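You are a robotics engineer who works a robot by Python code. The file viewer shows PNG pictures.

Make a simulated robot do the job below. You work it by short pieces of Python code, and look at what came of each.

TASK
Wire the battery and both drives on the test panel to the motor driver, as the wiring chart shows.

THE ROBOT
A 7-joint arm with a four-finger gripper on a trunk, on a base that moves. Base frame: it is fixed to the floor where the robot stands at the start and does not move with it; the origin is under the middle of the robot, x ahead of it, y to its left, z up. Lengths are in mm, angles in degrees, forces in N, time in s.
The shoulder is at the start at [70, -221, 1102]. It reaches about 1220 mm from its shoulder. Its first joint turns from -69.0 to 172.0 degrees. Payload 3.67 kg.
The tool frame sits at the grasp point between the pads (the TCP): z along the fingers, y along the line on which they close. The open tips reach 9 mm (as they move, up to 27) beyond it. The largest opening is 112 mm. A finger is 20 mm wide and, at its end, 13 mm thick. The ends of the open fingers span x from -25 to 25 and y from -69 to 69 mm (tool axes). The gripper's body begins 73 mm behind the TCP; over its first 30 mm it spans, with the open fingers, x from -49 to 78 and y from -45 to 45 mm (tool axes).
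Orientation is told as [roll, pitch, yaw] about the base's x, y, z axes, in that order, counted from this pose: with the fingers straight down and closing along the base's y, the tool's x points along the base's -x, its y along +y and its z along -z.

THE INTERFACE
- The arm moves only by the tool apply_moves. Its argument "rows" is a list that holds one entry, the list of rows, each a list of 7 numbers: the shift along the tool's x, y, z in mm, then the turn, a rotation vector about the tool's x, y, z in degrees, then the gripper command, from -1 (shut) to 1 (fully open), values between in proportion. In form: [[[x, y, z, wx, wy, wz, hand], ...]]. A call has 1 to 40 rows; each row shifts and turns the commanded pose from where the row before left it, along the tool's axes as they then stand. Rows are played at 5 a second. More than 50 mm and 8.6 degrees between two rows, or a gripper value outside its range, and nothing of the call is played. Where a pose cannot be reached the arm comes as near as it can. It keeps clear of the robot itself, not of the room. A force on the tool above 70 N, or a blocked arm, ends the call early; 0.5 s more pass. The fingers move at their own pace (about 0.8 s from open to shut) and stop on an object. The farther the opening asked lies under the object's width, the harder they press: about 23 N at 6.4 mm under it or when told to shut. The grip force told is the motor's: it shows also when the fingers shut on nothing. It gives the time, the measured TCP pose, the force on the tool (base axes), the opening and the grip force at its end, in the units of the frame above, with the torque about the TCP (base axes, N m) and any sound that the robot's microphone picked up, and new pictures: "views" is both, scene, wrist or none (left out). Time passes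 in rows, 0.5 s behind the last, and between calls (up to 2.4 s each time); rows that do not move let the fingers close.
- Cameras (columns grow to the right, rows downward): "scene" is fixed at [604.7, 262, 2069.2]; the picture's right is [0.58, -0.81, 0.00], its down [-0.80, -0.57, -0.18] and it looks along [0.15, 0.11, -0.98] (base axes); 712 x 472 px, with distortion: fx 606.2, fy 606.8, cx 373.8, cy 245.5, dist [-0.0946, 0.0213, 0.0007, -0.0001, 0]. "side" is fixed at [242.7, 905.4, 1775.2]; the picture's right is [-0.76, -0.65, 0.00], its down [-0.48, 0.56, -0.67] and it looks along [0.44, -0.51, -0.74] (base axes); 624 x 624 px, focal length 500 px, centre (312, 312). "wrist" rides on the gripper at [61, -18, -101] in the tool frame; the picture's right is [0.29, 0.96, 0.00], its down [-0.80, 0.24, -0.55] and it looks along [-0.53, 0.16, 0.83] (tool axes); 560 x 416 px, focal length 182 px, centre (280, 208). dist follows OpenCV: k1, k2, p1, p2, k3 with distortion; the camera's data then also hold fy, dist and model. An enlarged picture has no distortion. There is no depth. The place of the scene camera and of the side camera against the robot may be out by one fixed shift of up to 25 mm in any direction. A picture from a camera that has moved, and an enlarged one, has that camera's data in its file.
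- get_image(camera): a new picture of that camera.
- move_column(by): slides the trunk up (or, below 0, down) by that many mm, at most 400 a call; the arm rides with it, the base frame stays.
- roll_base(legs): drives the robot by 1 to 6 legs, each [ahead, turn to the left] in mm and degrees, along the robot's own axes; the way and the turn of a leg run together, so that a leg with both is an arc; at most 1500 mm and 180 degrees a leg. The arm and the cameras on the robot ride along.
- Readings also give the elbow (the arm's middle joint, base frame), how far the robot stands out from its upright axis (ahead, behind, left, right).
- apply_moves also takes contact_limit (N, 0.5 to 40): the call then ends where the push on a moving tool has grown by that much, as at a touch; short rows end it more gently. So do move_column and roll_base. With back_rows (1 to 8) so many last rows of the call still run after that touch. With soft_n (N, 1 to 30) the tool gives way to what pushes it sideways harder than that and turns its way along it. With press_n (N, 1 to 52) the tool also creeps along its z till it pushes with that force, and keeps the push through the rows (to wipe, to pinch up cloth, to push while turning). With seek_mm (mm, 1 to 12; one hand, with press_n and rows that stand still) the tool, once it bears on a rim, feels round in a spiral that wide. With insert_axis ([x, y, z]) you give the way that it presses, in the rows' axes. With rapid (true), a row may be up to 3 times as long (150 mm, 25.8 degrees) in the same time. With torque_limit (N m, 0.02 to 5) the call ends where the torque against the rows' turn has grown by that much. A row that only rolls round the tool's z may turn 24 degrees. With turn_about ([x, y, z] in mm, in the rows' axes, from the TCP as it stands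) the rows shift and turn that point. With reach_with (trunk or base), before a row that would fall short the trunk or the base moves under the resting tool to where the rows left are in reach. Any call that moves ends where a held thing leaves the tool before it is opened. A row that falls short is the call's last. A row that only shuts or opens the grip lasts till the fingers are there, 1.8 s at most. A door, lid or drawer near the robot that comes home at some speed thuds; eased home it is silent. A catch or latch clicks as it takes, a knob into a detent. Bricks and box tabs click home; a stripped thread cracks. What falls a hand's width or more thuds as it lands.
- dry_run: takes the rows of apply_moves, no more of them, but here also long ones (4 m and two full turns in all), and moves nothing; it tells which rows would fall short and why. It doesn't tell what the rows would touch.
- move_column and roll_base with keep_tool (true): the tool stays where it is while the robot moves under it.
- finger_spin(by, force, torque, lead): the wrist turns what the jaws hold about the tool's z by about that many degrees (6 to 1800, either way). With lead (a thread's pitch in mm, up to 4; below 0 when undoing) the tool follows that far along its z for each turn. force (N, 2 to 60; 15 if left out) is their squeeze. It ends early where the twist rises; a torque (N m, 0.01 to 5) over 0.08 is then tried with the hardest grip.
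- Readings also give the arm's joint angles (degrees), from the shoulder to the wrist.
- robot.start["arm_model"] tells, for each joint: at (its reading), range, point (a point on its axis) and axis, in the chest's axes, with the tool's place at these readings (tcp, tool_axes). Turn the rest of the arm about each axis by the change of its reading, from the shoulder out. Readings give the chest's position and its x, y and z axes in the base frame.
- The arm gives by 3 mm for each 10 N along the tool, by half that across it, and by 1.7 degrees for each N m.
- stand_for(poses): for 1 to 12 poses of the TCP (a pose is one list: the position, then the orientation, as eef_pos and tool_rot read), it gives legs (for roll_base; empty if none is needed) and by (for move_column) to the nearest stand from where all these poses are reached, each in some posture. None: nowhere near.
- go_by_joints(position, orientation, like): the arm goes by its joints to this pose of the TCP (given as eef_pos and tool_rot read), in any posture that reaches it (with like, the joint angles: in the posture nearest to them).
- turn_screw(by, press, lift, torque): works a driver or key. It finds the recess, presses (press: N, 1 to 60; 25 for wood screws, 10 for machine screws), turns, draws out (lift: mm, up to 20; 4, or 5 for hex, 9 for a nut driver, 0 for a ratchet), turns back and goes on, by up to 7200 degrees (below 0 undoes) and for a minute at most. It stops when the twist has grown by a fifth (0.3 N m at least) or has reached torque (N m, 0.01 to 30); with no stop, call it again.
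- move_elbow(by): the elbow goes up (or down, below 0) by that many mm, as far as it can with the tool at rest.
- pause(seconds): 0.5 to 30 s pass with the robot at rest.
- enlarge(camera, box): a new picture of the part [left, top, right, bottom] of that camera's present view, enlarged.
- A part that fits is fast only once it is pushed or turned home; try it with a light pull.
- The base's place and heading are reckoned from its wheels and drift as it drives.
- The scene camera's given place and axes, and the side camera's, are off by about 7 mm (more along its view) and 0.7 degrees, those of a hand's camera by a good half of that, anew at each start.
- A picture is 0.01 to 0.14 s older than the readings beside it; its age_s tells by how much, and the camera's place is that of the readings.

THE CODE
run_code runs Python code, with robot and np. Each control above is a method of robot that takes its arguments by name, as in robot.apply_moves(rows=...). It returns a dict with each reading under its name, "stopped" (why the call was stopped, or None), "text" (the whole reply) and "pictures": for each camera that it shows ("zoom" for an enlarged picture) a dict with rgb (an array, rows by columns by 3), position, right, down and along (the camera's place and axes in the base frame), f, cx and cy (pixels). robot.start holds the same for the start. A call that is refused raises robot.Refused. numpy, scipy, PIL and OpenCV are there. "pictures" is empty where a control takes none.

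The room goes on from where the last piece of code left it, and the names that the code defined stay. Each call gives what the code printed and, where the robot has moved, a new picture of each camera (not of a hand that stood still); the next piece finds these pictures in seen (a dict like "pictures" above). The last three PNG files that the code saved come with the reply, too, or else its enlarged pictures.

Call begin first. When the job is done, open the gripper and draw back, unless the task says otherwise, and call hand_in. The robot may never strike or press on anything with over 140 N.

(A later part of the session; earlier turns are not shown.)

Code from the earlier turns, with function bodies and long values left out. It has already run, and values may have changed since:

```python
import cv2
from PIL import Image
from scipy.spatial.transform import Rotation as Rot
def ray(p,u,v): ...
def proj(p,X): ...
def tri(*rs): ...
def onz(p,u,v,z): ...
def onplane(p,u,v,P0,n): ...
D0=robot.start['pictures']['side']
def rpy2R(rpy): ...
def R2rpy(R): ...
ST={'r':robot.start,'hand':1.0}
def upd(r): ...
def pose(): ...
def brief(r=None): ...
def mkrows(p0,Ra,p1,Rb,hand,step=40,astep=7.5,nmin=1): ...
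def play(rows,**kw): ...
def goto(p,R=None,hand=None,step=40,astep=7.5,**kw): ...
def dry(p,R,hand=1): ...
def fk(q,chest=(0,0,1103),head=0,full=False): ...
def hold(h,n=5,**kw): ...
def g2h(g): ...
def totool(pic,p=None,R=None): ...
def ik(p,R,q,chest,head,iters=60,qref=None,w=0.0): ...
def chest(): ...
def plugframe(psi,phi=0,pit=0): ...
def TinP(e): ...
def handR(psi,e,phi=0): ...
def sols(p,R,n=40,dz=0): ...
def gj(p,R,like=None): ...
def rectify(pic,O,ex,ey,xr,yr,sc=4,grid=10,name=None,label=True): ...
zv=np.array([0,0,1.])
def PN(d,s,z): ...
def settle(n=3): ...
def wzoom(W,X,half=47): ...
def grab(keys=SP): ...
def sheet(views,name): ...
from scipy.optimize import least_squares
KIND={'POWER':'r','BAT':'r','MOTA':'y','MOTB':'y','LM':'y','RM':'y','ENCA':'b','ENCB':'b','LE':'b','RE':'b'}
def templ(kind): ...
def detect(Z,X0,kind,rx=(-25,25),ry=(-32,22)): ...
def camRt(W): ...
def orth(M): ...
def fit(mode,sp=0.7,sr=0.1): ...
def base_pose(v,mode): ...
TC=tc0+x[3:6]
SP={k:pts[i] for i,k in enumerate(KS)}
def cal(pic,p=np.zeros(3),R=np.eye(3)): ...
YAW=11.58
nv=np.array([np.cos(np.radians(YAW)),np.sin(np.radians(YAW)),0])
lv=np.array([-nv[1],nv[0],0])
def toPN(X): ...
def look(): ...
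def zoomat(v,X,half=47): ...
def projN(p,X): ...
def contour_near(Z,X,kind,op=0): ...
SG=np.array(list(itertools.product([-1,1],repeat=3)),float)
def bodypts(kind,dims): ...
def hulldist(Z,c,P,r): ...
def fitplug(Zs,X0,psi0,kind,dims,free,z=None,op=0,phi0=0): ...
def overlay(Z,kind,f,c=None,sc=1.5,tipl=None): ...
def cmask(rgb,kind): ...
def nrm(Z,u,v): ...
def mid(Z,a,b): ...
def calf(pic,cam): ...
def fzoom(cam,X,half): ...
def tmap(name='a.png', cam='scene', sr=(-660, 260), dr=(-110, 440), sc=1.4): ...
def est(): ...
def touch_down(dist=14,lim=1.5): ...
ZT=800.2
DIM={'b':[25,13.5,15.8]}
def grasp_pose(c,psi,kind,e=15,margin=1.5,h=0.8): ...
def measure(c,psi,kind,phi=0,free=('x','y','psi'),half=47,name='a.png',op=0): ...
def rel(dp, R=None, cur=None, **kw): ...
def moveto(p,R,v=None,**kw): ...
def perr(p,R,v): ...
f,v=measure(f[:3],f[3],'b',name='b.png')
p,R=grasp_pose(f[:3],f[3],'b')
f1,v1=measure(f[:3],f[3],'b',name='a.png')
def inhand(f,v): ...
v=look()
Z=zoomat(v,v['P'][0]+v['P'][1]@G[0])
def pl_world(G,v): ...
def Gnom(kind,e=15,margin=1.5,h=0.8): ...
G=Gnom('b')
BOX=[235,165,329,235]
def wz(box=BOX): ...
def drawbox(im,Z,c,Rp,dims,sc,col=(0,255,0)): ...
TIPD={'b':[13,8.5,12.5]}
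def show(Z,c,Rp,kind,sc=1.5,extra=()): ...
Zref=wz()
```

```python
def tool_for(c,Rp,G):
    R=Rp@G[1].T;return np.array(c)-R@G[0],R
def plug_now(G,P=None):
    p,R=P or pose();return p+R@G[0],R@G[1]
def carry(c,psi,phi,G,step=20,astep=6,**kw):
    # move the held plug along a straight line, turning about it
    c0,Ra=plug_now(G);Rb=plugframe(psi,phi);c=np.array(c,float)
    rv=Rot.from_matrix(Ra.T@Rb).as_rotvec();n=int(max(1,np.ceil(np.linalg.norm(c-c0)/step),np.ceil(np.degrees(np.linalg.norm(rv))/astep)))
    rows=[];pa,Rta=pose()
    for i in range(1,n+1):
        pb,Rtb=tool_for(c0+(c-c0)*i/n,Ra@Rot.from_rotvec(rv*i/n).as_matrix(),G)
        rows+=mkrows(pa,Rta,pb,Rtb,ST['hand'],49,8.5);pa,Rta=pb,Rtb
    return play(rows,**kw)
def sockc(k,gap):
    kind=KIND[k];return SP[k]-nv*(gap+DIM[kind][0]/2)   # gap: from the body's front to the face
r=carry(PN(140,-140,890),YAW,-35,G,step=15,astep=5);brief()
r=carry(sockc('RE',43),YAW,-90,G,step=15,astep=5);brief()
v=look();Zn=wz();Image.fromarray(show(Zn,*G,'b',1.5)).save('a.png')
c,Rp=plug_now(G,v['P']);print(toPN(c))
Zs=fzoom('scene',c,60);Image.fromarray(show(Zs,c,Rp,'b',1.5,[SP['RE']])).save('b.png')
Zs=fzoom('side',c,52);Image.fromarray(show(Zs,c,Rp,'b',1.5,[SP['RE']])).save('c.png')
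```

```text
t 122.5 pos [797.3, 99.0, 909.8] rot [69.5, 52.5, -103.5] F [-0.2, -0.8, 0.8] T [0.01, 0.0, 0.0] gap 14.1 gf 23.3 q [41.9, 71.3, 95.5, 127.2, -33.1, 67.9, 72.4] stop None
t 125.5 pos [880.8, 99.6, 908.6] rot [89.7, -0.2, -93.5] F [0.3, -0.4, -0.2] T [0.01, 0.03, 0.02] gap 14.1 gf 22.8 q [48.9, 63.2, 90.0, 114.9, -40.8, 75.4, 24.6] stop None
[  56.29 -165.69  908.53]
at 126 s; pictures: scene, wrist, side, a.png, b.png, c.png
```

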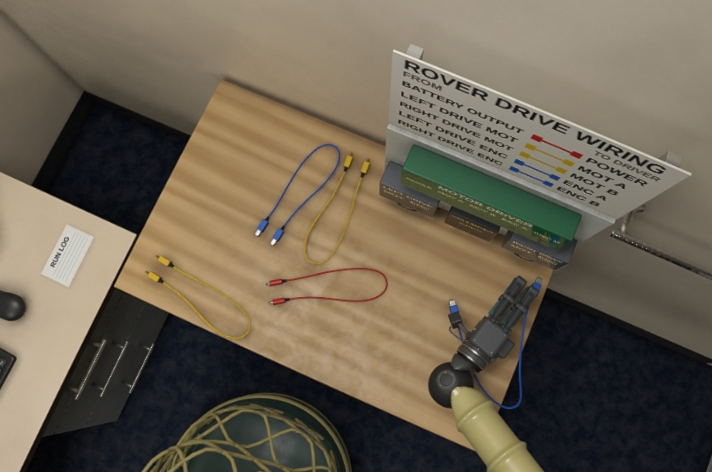

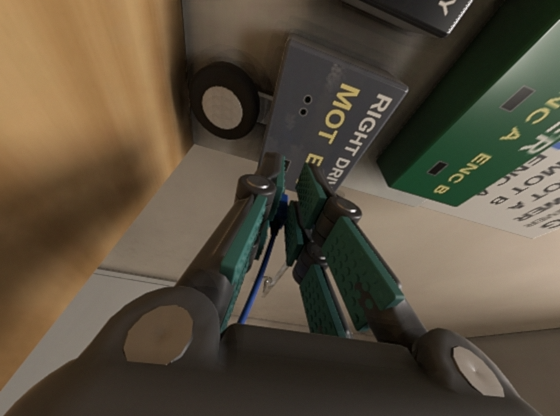

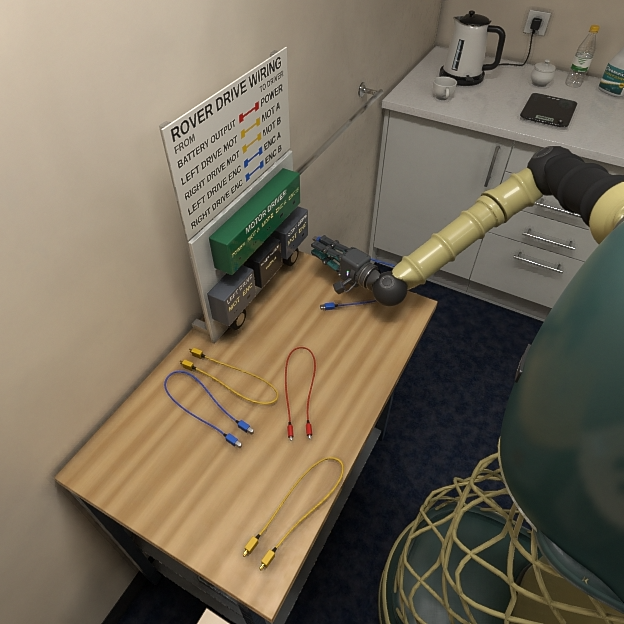

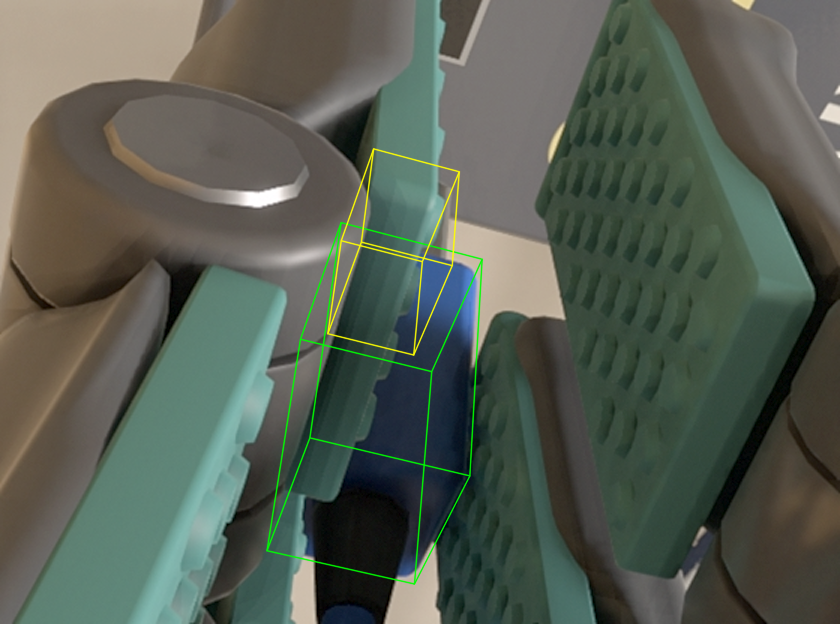

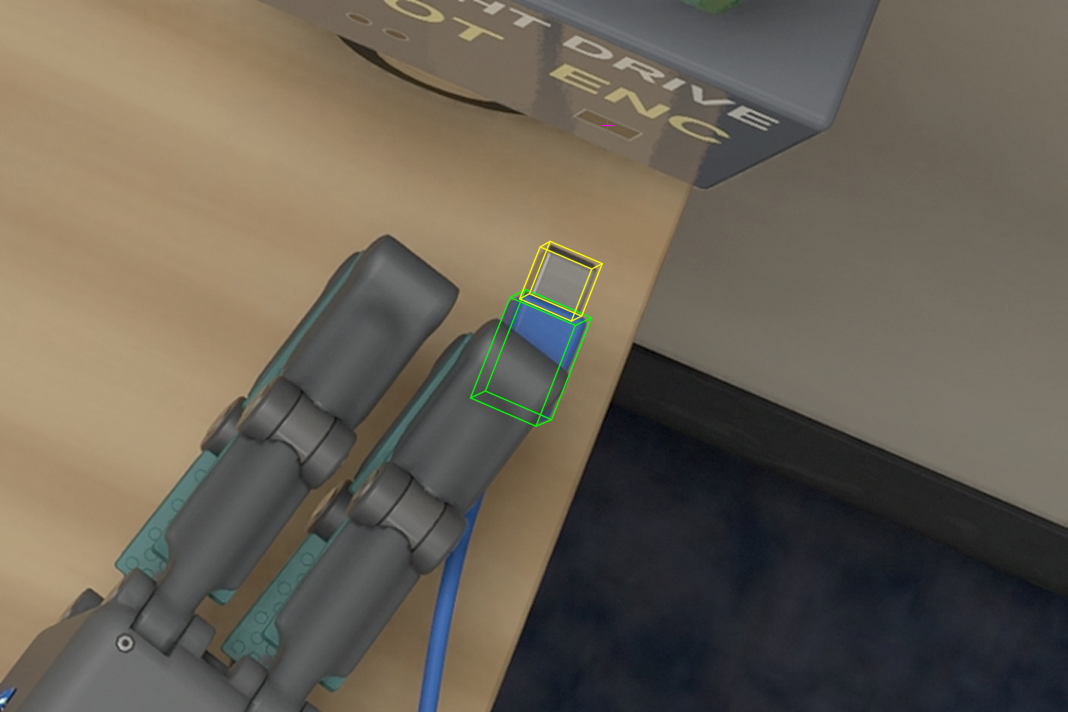

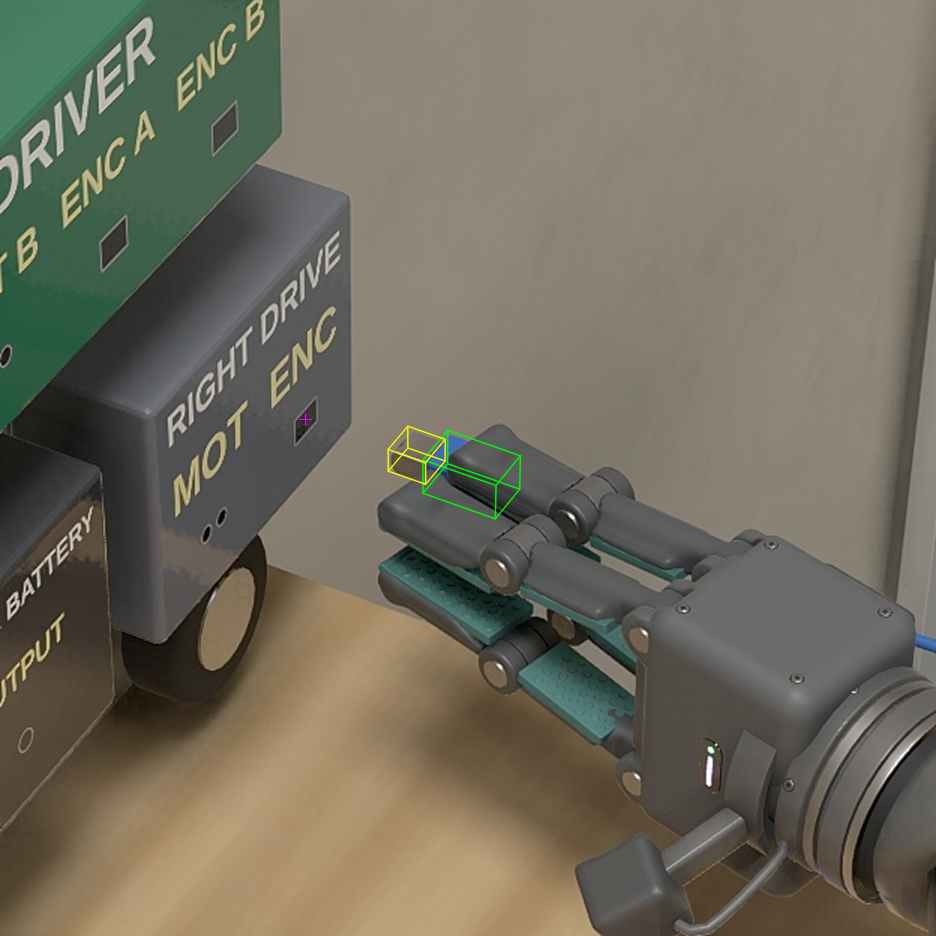

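```python
USED=set()
def locate(verbose=True,maxn=4):
    v=look();p,R=v['P'];obs=[]
    ks=sorted([k for k in SP if k not in USED],key=lambda k:np.linalg.norm(SP[k]-v['Wc']['position']))
    tried=0
    for k in ks:
        u,vv=proj(v['Wc'],SP[k])
        if not(12<u<548 and 12<vv<300) or (SP[k]-v['Wc']['position'])@v['Wc']['along']<0: continue
        tried+=1
        if tried>6 or len(obs)>=maxn: break
        Z=zoomat(v,SP[k]);X,sc=detect(Z,SP[k],KIND[k],rx=(-14,14),ry=(-12,12))
        if sc>0.85:
            d=X-Z['position'];obs.append((k,d/np.linalg.norm(d),np.linalg.norm(d)))
    cam=v['Wc']['position']
    def res(x):
        dR=Rot.from_rotvec(np.radians(x[3:])).as_matrix();o=[]
        for k,d,L in obs:
            w=SP[k]-(cam+x[:3]);o+=list(np.cross(w,dR@d)/(0.06+0.0004*L))
        return np.r_[o,x[:3]/0.45,x[3:]/0.05]
    s=least_squares(res,np.zeros(6));R2=Rot.from_rotvec(np.radians(s.x[3:])).as_matrix()@R
    v['P']=(cam+s.x[:3]-R2@TC,R2);v['Wc']=cal(v['W'],*v['P']);v['n']=len(obs)
    if verbose: print('  located by',[o[0] for o in obs],'corr',s.x[:3],'cost %.1f'%s.cost)
    return v
def plug_err(k,G,v,phi):
    c,Rp=plug_now(G,v['P']);kind=KIND[k]
    fr=c+Rp[:,0]*DIM[kind][0]/2;tip=fr+Rp[:,0]*TIPD[kind][0]
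    ang=np.degrees(Rot.from_matrix(Rp@plugframe(YAW,phi).T).as_rotvec())
    e=toPN(tip)-toPN(SP[k]);ef=toPN(fr)-toPN(SP[k])
    print('  tip(d,s,z)',e,'front',ef,'ang(n,l,z)',np.array([ang@nv,ang@lv,ang[2]]),'F(n,l,z)',np.array([nv,lv,zv])@ST['r']['wrist_force'])
    return e,ang
def align(k,G,gap,phi=-90,n=3,tol=0.3,off=(0,0)):
    for i in range(n+1):
        v=locate(False);e,ang=plug_err(k,G,v,phi)
        if i==n or (np.hypot(e[1]-off[0],e[2]-off[1])<tol and abs(e[0]+TIPD[KIND[k]][0]-gap)<1.5 and np.linalg.norm(ang)<0.8): break
        p,R=tool_for(sockc(k,gap)+lv*off[0]+zv*off[1],plugframe(YAW,phi),G)
        moveto(p,R,v,step=8,astep=2,nmin=2,contact_limit=5)
    return v
v=locate()
v=align('RE',G,17,n=4)
c,Rp=plug_now(G,v['P'])
Zs=fzoom('scene',c,60);Image.fromarray(show(Zs,c,Rp,'b',1.5,[SP['RE']])).save('b.png')
Image.fromarray(show(cal(wz(),*v['P']),c,Rp,'b',1.5,[SP['RE']])).save('a.png')
```

```text
located by ['RM'] corr [-0.02  0.36  0.37] cost 0.8
  tip(d,s,z) [30.71 -2.81 -1.06] front [43.71 -2.78 -0.98] ang(n,l,z) [-0.09  0.32 -0.14] F(n,l,z) [-0.08 -0.39  0.4 ]
  tip(d,s,z) [ 3.9   0.78 -0.47] front [16.9   0.81 -0.51] ang(n,l,z) [ 0.22 -0.18 -0.13] F(n,l,z) [-0.53  0.41 -0.9 ]
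  tip(d,s,z) [ 3.07 -0.66  1.06] front [16.07 -0.62  1.09] ang(n,l,z) [-0.45  0.13 -0.18] F(n,l,z) [ 0.67 -0.24 -0.2 ]
  tip(d,s,z) [ 5.52  0.72 -0.03] front [18.52  0.65 -0.06] ang(n,l,z) [ 0.27 -0.13  0.28] F(n,l,z) [-0.12  0.43  0.3 ]
  tip(d,s,z) [3.69 0.22 0.66] front [16.69  0.27  0.73] ang(n,l,z) [ 0.12  0.31 -0.23] F(n,l,z) [ 0.84  0.13 -0.8 ]
at 133 s; pictures: scene, wrist, side, b.png, a.png
```

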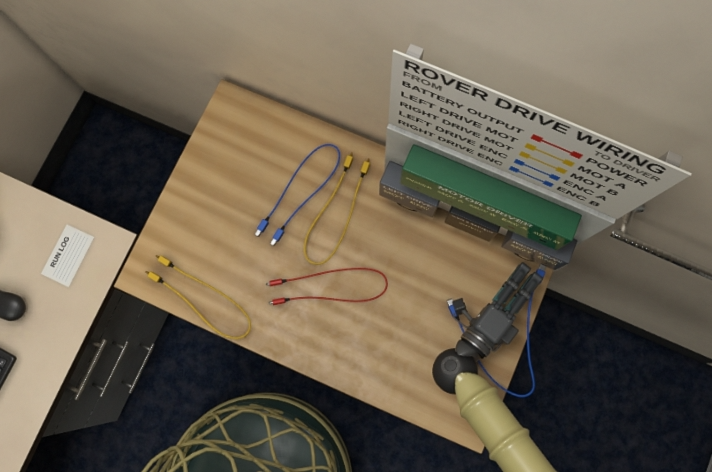

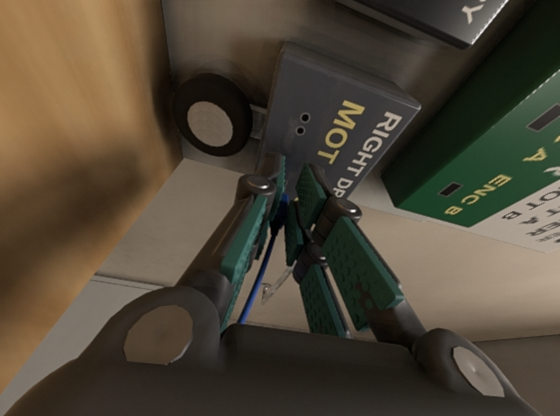

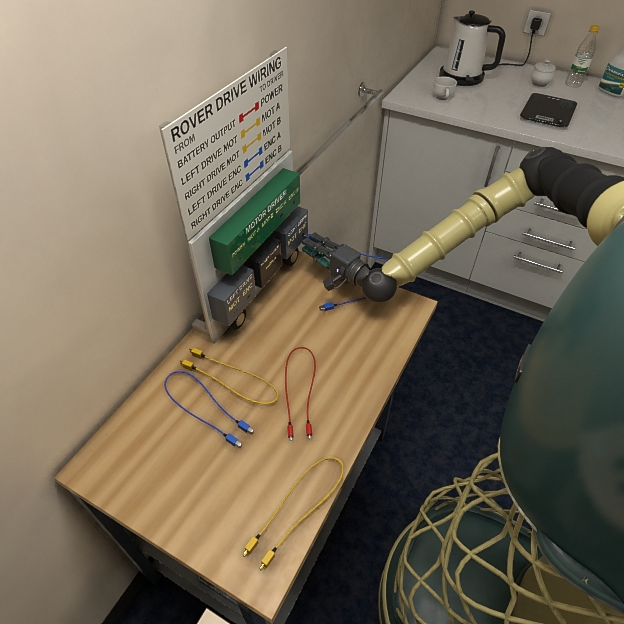

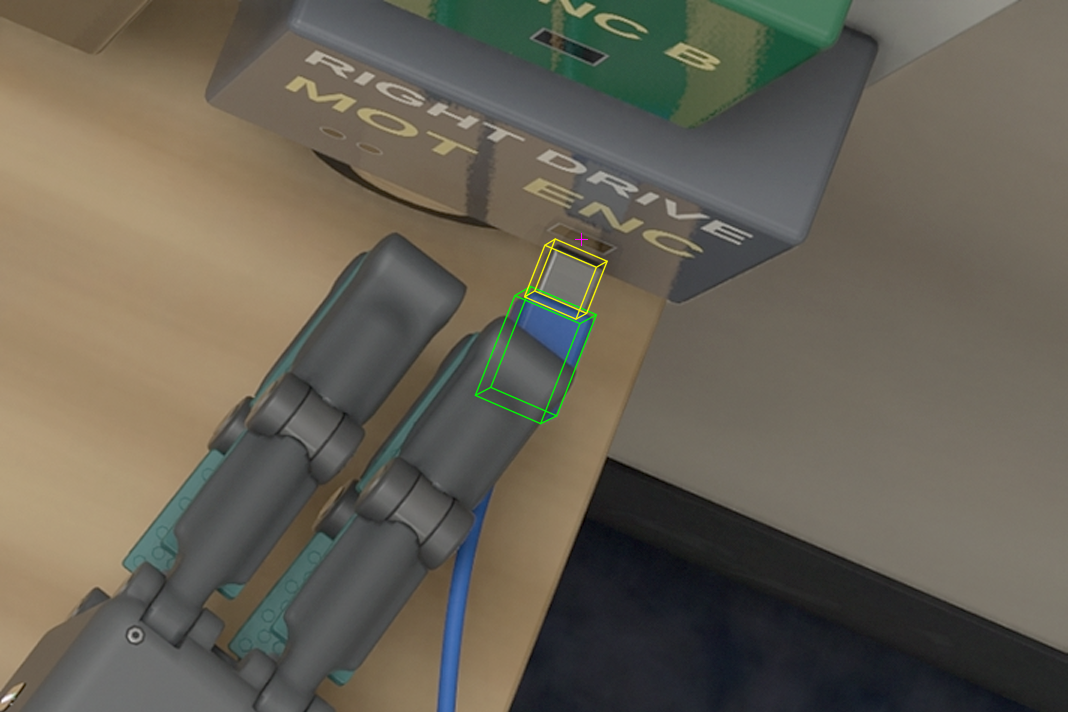

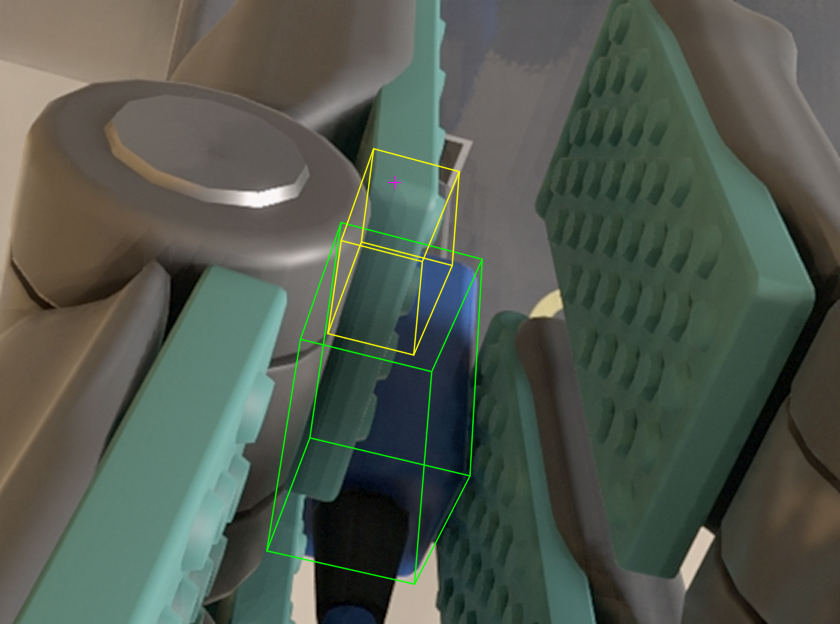

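```python
def push(dist,lim,stepmm=1.0,vec=None):
    r=rel((nv if vec is None else vec)*dist,nmin=int(np.ceil(abs(dist)/stepmm)),contact_limit=lim)
    extra=[l for l in r['text'].split('\n') if 'sound' in l or 'click' in l or 'heard' in l]
    print('  F',np.array([nv,lv,zv])@r['wrist_force'],'T',np.array([nv,lv,zv])@r['ft_torque'],extra);return r
r=push(10,6);v=locate(False);plug_err('RE',G,v,-90)
print(r['text'])
```

```text
F [-2.71  0.25  1.2 ] T [-0.06 -0.06 -0.07] []
  tip(d,s,z) [-5.21  0.45 -0.02] front [7.79 0.52 0.01] ang(n,l,z) [ 0.06  0.15 -0.29] F(n,l,z) [-3.06  0.01  1.7 ]
time: 135.4
eef_pos: [915.4, 110.4, 909.4]
tool_rot: [89.9, 0.1, -93.7]
wrist_force: [-2.7, -0.3, 1.2]
ft_torque: [-0.05, -0.07, -0.07]
finger_gap: 14.1
gripper_force: 23.2
joint angles: [51.2, 60.7, 89.9, 111.0, -39.0, 73.6, 24.6]
elbow: [504.0, -265.0, 1122.3]
joints allow a turn about the tool's z of: [170.0, -290.0]
trunk travel left (down, up): [-750.0, 90.0]
robot x, y, heading: [93.6, 320.7, 11.2]
stands out: [799.0, 280.0, 300.0, 740.0]
chest position: [90.6, 322.1, 1301.2]
chest axes: [[0.9811, 0.1934, 0.0002], [-0.1934, 0.9811, 0.0005], [-0.0001, -0.0005, 1.0]]
at 136 s; pictures: scene, wrist, side, 319_zoom.png, 320_zoom.png, 321_zoom.png
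```

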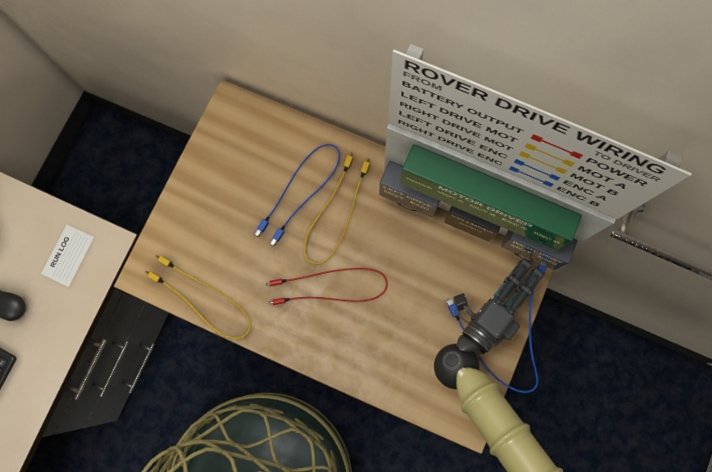

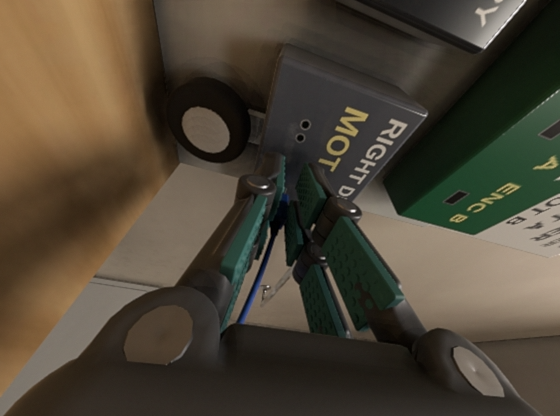

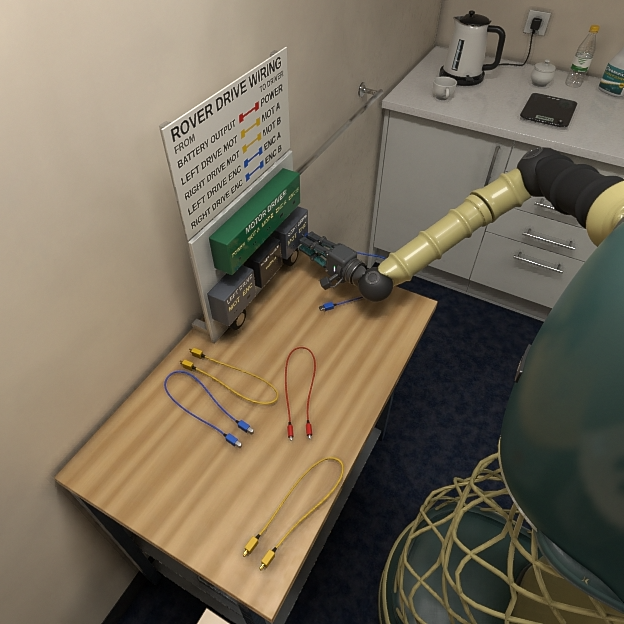

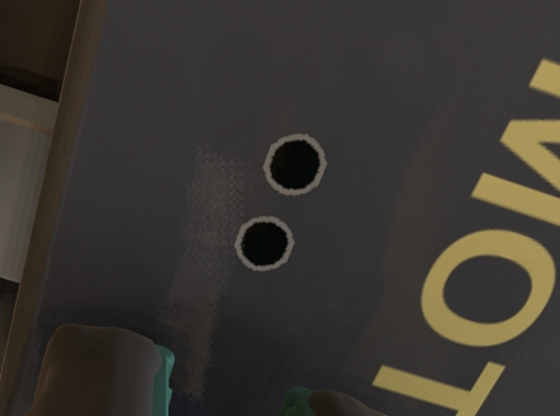

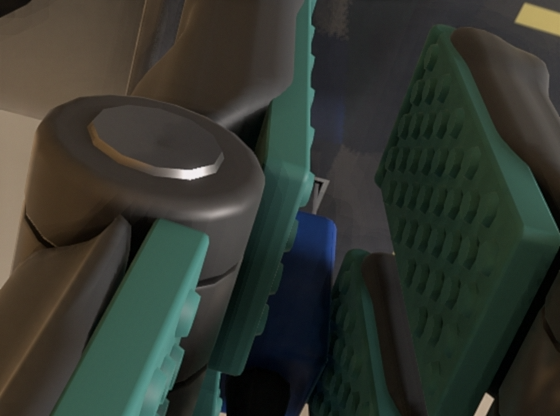

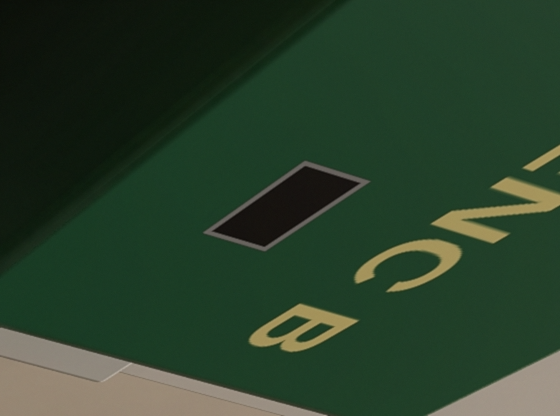

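```python
r=push(13,12);v=locate(False);plug_err('RE',G,v,-90)
print(r['text'])
c,Rp=plug_now(G,v['P'])
Zs=fzoom('scene',c,60);Image.fromarray(show(Zs,c,Rp,'b',1.5,[SP['RE']])).save('b.png')
Image.fromarray(show(cal(wz(),*v['P']),c,Rp,'b',1.5,[SP['RE']])).save('a.png')
```

```text
STOPPED stopped in row 13: the force on the tool changed by as much as was asked; the commanded pose now lies on the row's line, as far along as the tool got
  F [-4.24 -0.76  0.9 ] T [-0.03 -0.04 -0.11] ['heard: snap']
  tip(d,s,z) [-13.2    0.26   0.8 ] front [-0.2   0.34  0.79] ang(n,l,z) [-0.09 -0.02 -0.33] F(n,l,z) [-3.04 -0.91  1.5 ]
time: 139.1
eef_pos: [923.6, 111.5, 910.2]
tool_rot: [90.0, -0.1, -93.9]
wrist_force: [-4.0, -1.6, 0.9]
ft_torque: [-0.02, -0.05, -0.11]
finger_gap: 14.1
gripper_force: 22.7
joint angles: [50.8, 60.2, 90.8, 110.0, -39.2, 72.9, 24.5]
elbow: [507.9, -263.0, 1115.8]
joints allow a turn about the tool's z of: [170.0, -290.0]
trunk travel left (down, up): [-749.0, 91.0]
robot x, y, heading: [93.7, 320.8, 11.2]
stands out: [807.0, 280.0, 300.0, 738.0]
chest position: [91.9, 323.3, 1301.7]
chest axes: [[0.9811, 0.1938, 0.0003], [-0.1938, 0.9811, 0.0006], [-0.0002, -0.0006, 1.0]]
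heard: snap
stopped in row 13: the force on the tool changed by as much as was asked; the commanded pose now lies on the row's line, as far along as the tool got
at 140 s; pictures: scene, wrist, side, b.png, a.png
```

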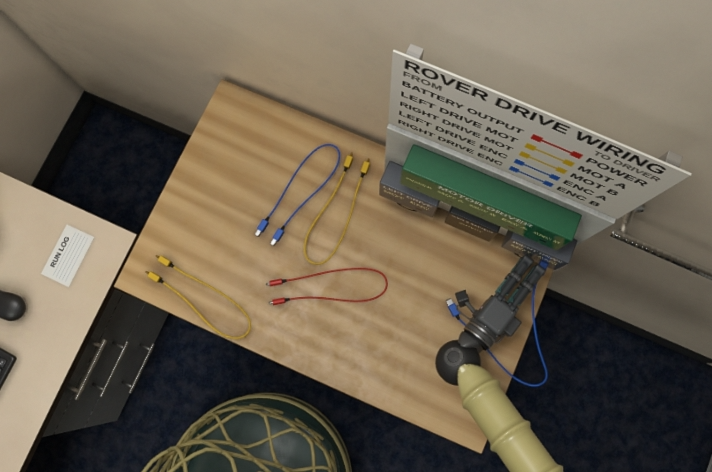

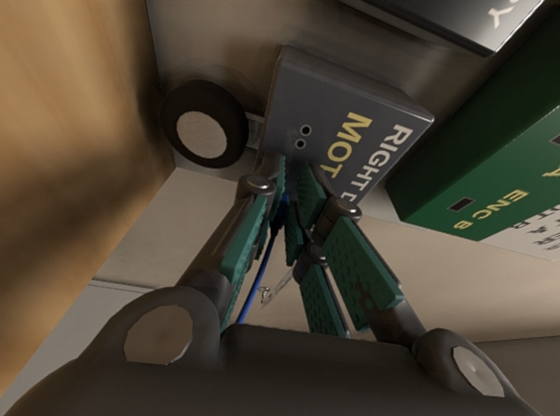

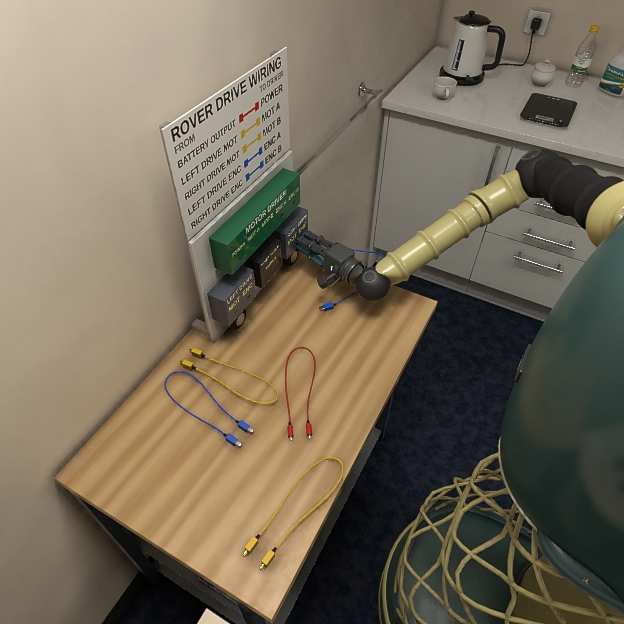

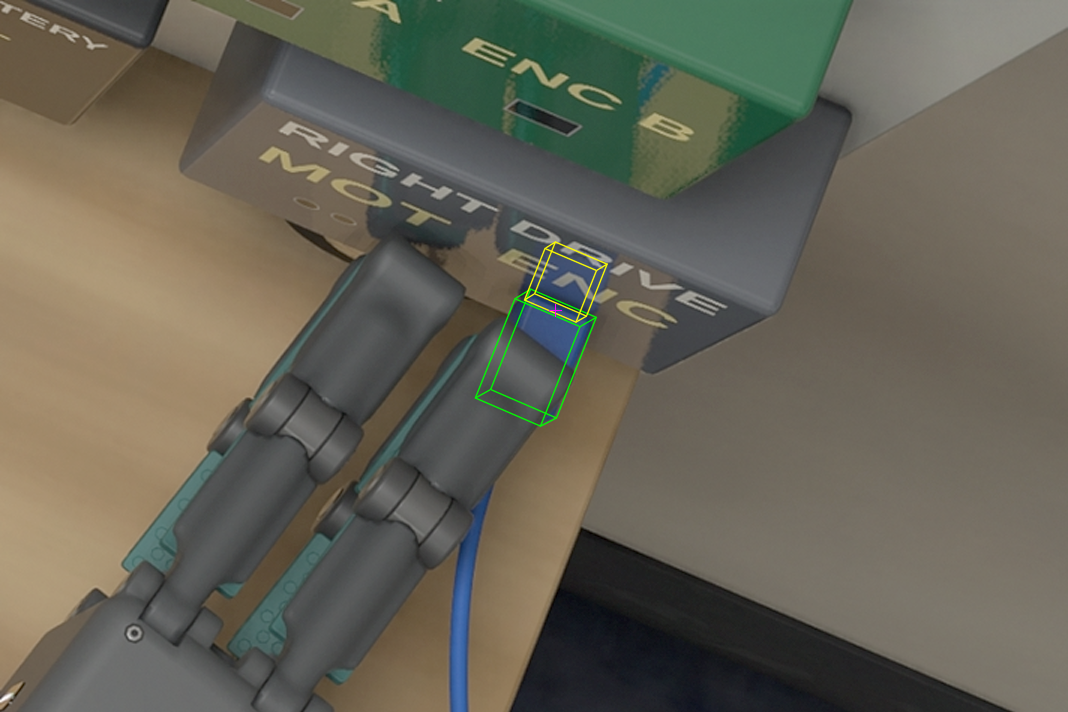

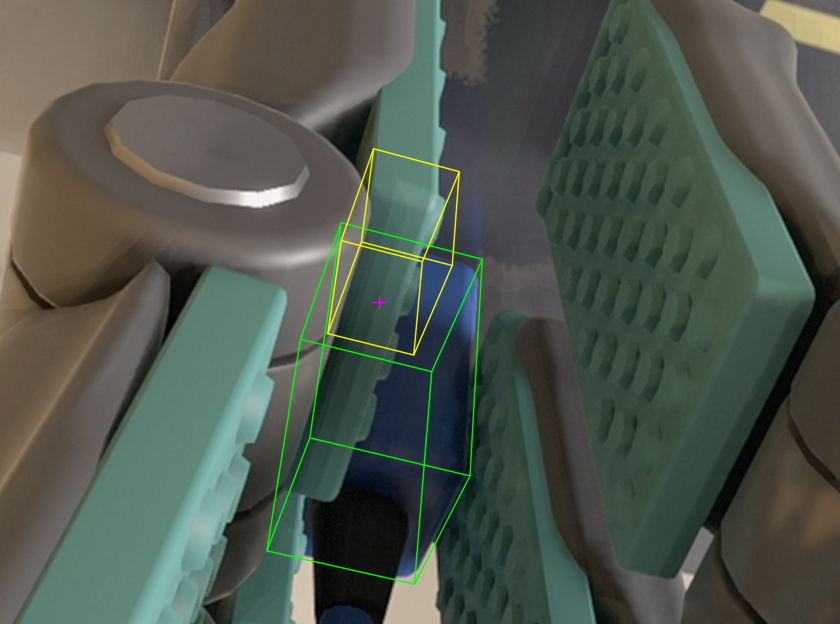

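```python
def Fn(sec=1.0):
    r=upd(robot.pause(seconds=sec));return np.array([nv,lv,zv])@r['wrist_force']
def tug(k,G,phi=-90,target=2.0):
    F=Fn();print('  F0',F)
    for i in range(5):
        if F[0]>target: break
        rel(-nv*float(np.clip((target+0.5-F[0])*0.2,0.4,1.2)),nmin=1);F=Fn();print('  F',F)
    v=locate(False);e,_=plug_err(k,G,v,phi)
    rel(nv*0.25*max(F[0],0),nmin=1);return e
tug('RE',G)
def release(k,side=1):
    hold(g2h(30),3);USED.add(k)
    rel(-nv*12,step=6,contact_limit=6)
    rel(-nv*25+lv*side*20,step=10,contact_limit=6)
release('RE')
rel(-nv*30+lv*50+zv*60,step=15,contact_limit=8);brief()
Zs=fzoom('scene',SP['RE']-nv*15,60);Image.fromarray(show(Zs,sockc('RE',0),plugframe(YAW,-90),'b',1.5)).save('b.png')
```

```text
F0 [-3.51 -0.71  0.9 ]
  F [-0.16 -0.78  2.4 ]
  F [ 3.25 -0.56  2.9 ]
  tip(d,s,z) [-13.46   0.44   0.02] front [-0.46  0.45  0.02] ang(n,l,z) [-0.06 -0.03 -0.04] F(n,l,z) [2.9  0.22 2.4 ]
t 151.8 pos [843.8, 167.1, 969.6] rot [89.9, 0.0, -93.6] F [0.0, -0.4, 0.2] T [0.04, 0.02, -0.01] gap 30.0 gf 0.0 q [51.7, 60.2, 90.1, 123.6, -37.1, 83.5, 16.1] stop None
at 152 s; pictures: scene, wrist, side, b.png
```

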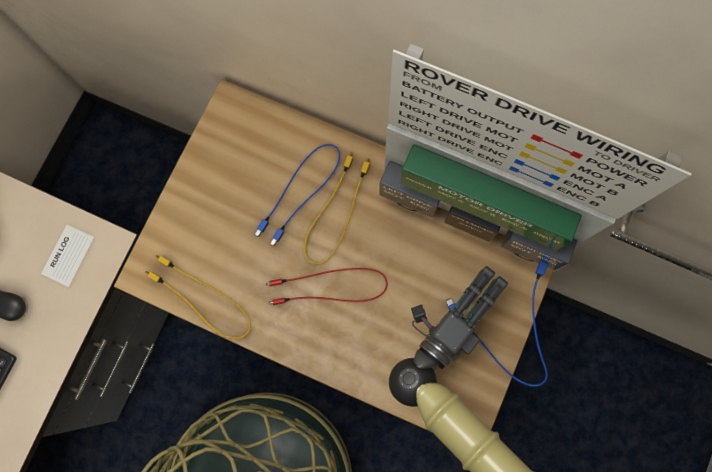

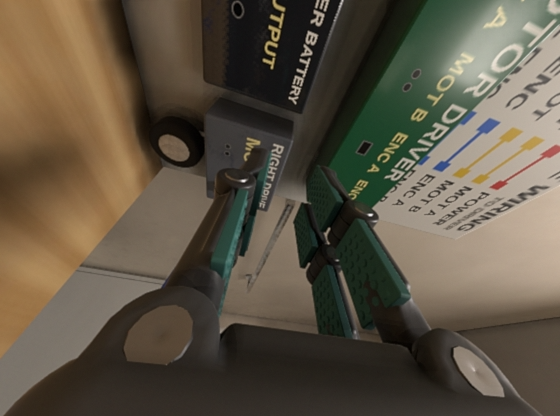

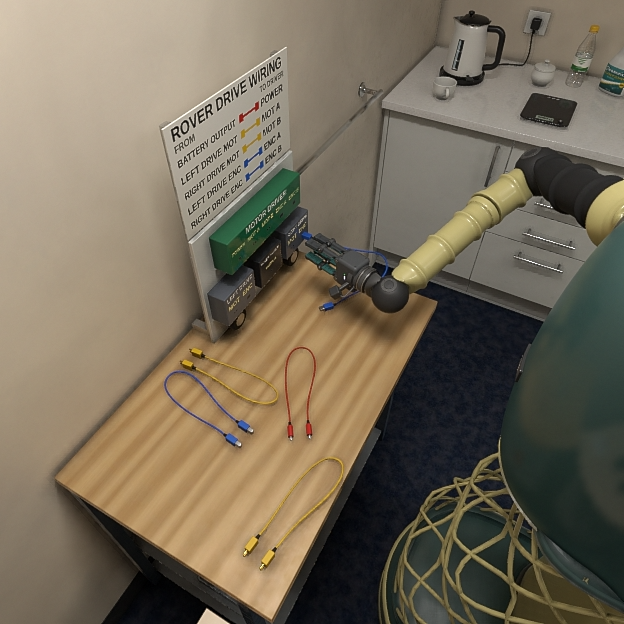

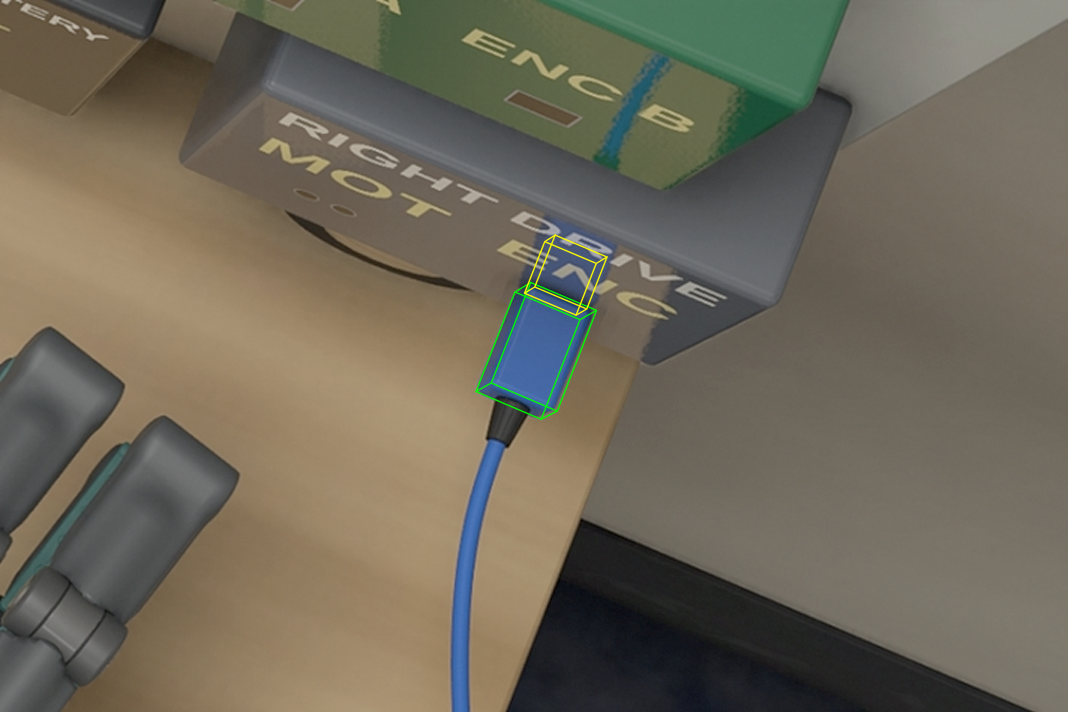

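```python
X=onz(calf(D0,'side'),328,306,ZT+8);print(X,toPN(X))
r=goto(PN(150,-30,1010),handR(YAW+20,30,0),hand=g2h(70),step=25,astep=6);brief()
v1=look();Za=zoomat(v1,X,55)
r=goto(PN(150,-80,970),handR(YAW+45,40,0),step=25,astep=6);brief()
v2=look();Zb_=zoomat(v2,X,55)
Zs=fzoom('side',X,52)
for ph in(0,90):
    f,e=fitplug([Za,Zb_],X,55,'b',DIM['b'],['x','y','z','psi','phi','pit'],phi0=ph);print(f,e)
Image.fromarray(overlay(Za,'b',f,contour_near(Za,X,'b'))).save('a.png');Image.fromarray(overlay(Zb_,'b',f)).save('b.png');Image.fromarray(overlay(Zs,'b',f)).save('c.png')
```

```text
[796.05 183.17 808.2 ] [143.64 -42.29 808.2 ]
t 155.5 pos [787.1, 192.6, 1011.7] rot [0.5, 60.0, -148.2] F [-1.0, -0.1, -0.2] T [0.03, -0.01, -0.02] gap 70.3 gf 0.0 q [50.9, 75.5, 106.9, 134.4, 14.5, 42.4, 67.1] stop None
t 157.5 pos [795.8, 144.9, 968.1] rot [-0.4, 50.3, -123.6] F [-0.2, -1.4, 0.7] T [-0.02, 0.0, 0.02] gap 70.3 gf 0.1 q [64.4, 80.2, 94.0, 122.3, 77.9, 24.3, -3.8] stop None
[795.26 183.23 810.2   62.61  13.41   0.62  25.    13.1   15.8 ] 0.16466781586472012
[795.52 183.07 809.88  61.69  86.47   4.74  25.    13.1   15.8 ] 0.1000087685206561
at 158 s; pictures: scene, wrist, side, a.png, b.png, c.png
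```

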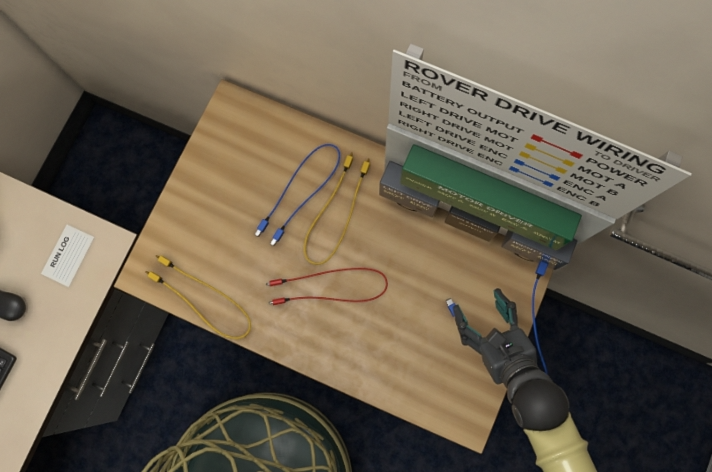

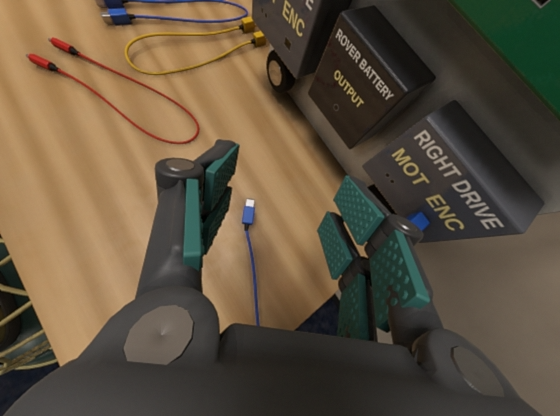

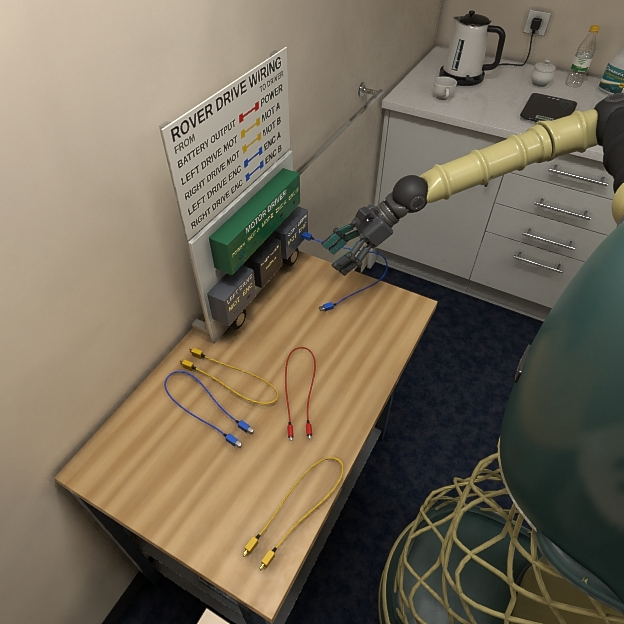

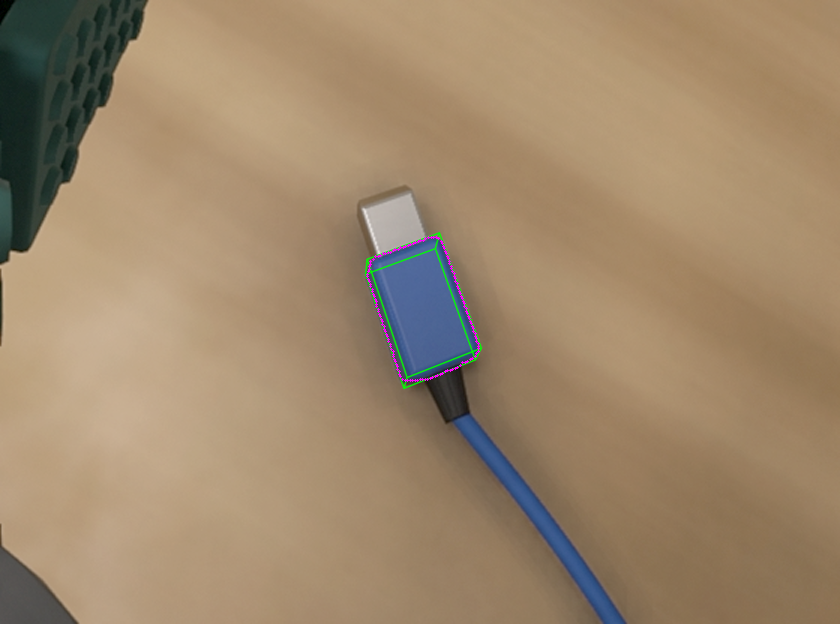

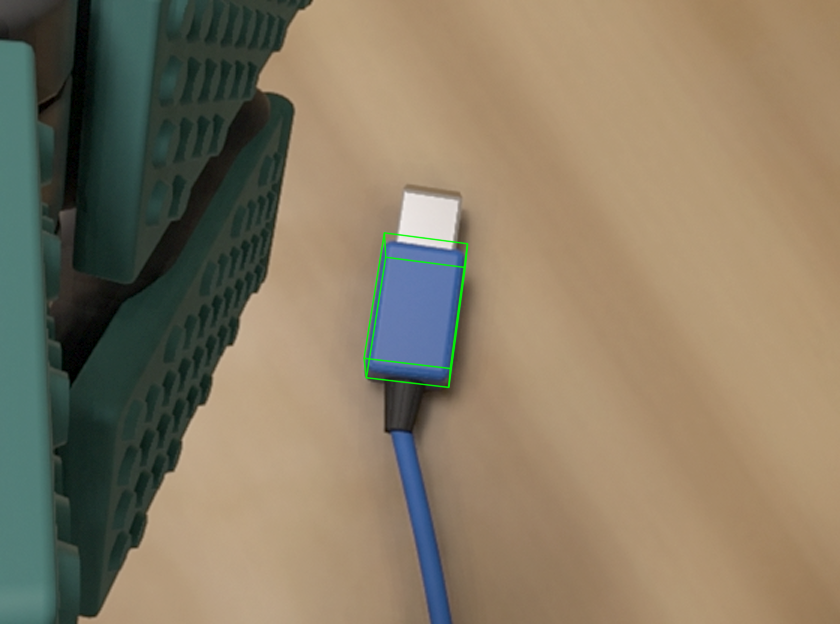

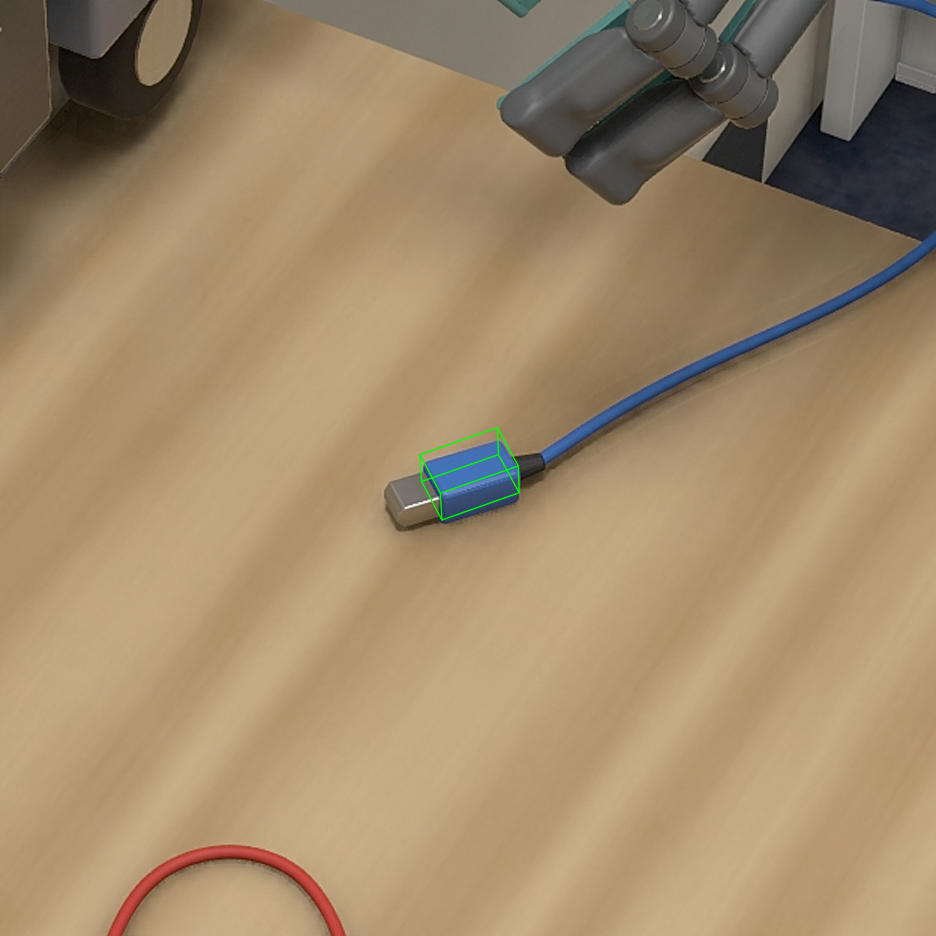

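```python
_cm=cmask
def cmask(rgb,kind): return _cm(rgb,kind[0])
DIM['bf']=[25,15.8,13.1];TIPD['bf']=[13,12.5,8.5]
kind='bf'
f,e=fitplug([Za,Zb_],np.array([795.5,183,ZT+6.55]),62,kind,DIM[kind],['x','y','psi']);print(f,e)
p,R=grasp_pose(f[:3],f[3],kind)
print(dry(p+[0,0,50],R)['text'])
r=goto(p+[0,0,50],R,hand=g2h(40),step=20,astep=5,contact_limit=6);brief()
f,v=measure(f[:3],f[3],kind)
p,R=grasp_pose(f[:3],f[3],kind)
r=moveto(p+[0,0,18],R,v,step=8,hand=g2h(40),contact_limit=4);brief()
f,v=measure(f[:3],f[3],kind,name='b.png')
```

```text
[795.76 183.14 806.75  61.52   0.     0.    25.    15.8   13.1 ] 0.36287908107182576
every row is in reach
t 162.2 pos [787.9, 164.6, 881.5] rot [-0.5, 75.0, -118.7] F [-0.3, 1.0, 0.2] T [0.01, 0.0, 0.05] gap 40.0 gf 0.0 q [8.6, 68.3, 141.5, 112.0, 151.7, 14.4, -97.7] stop None
plug [795.05 182.58 806.75  61.69   0.     0.  ] err 0.27
t 164.3 pos [786.0, 163.8, 850.3] rot [0.9, 74.9, -117.8] F [-0.2, -0.3, -0.2] T [0.0, 0.0, 0.03] gap 40.0 gf 0.0 q [5.9, 65.6, 143.2, 109.7, 150.7, 15.2, -100.0] stop None
plug [795.59 182.53 806.75  62.39   0.     0.  ] err 0.34
at 165 s; pictures: scene, wrist, side, a.png, b.png
```

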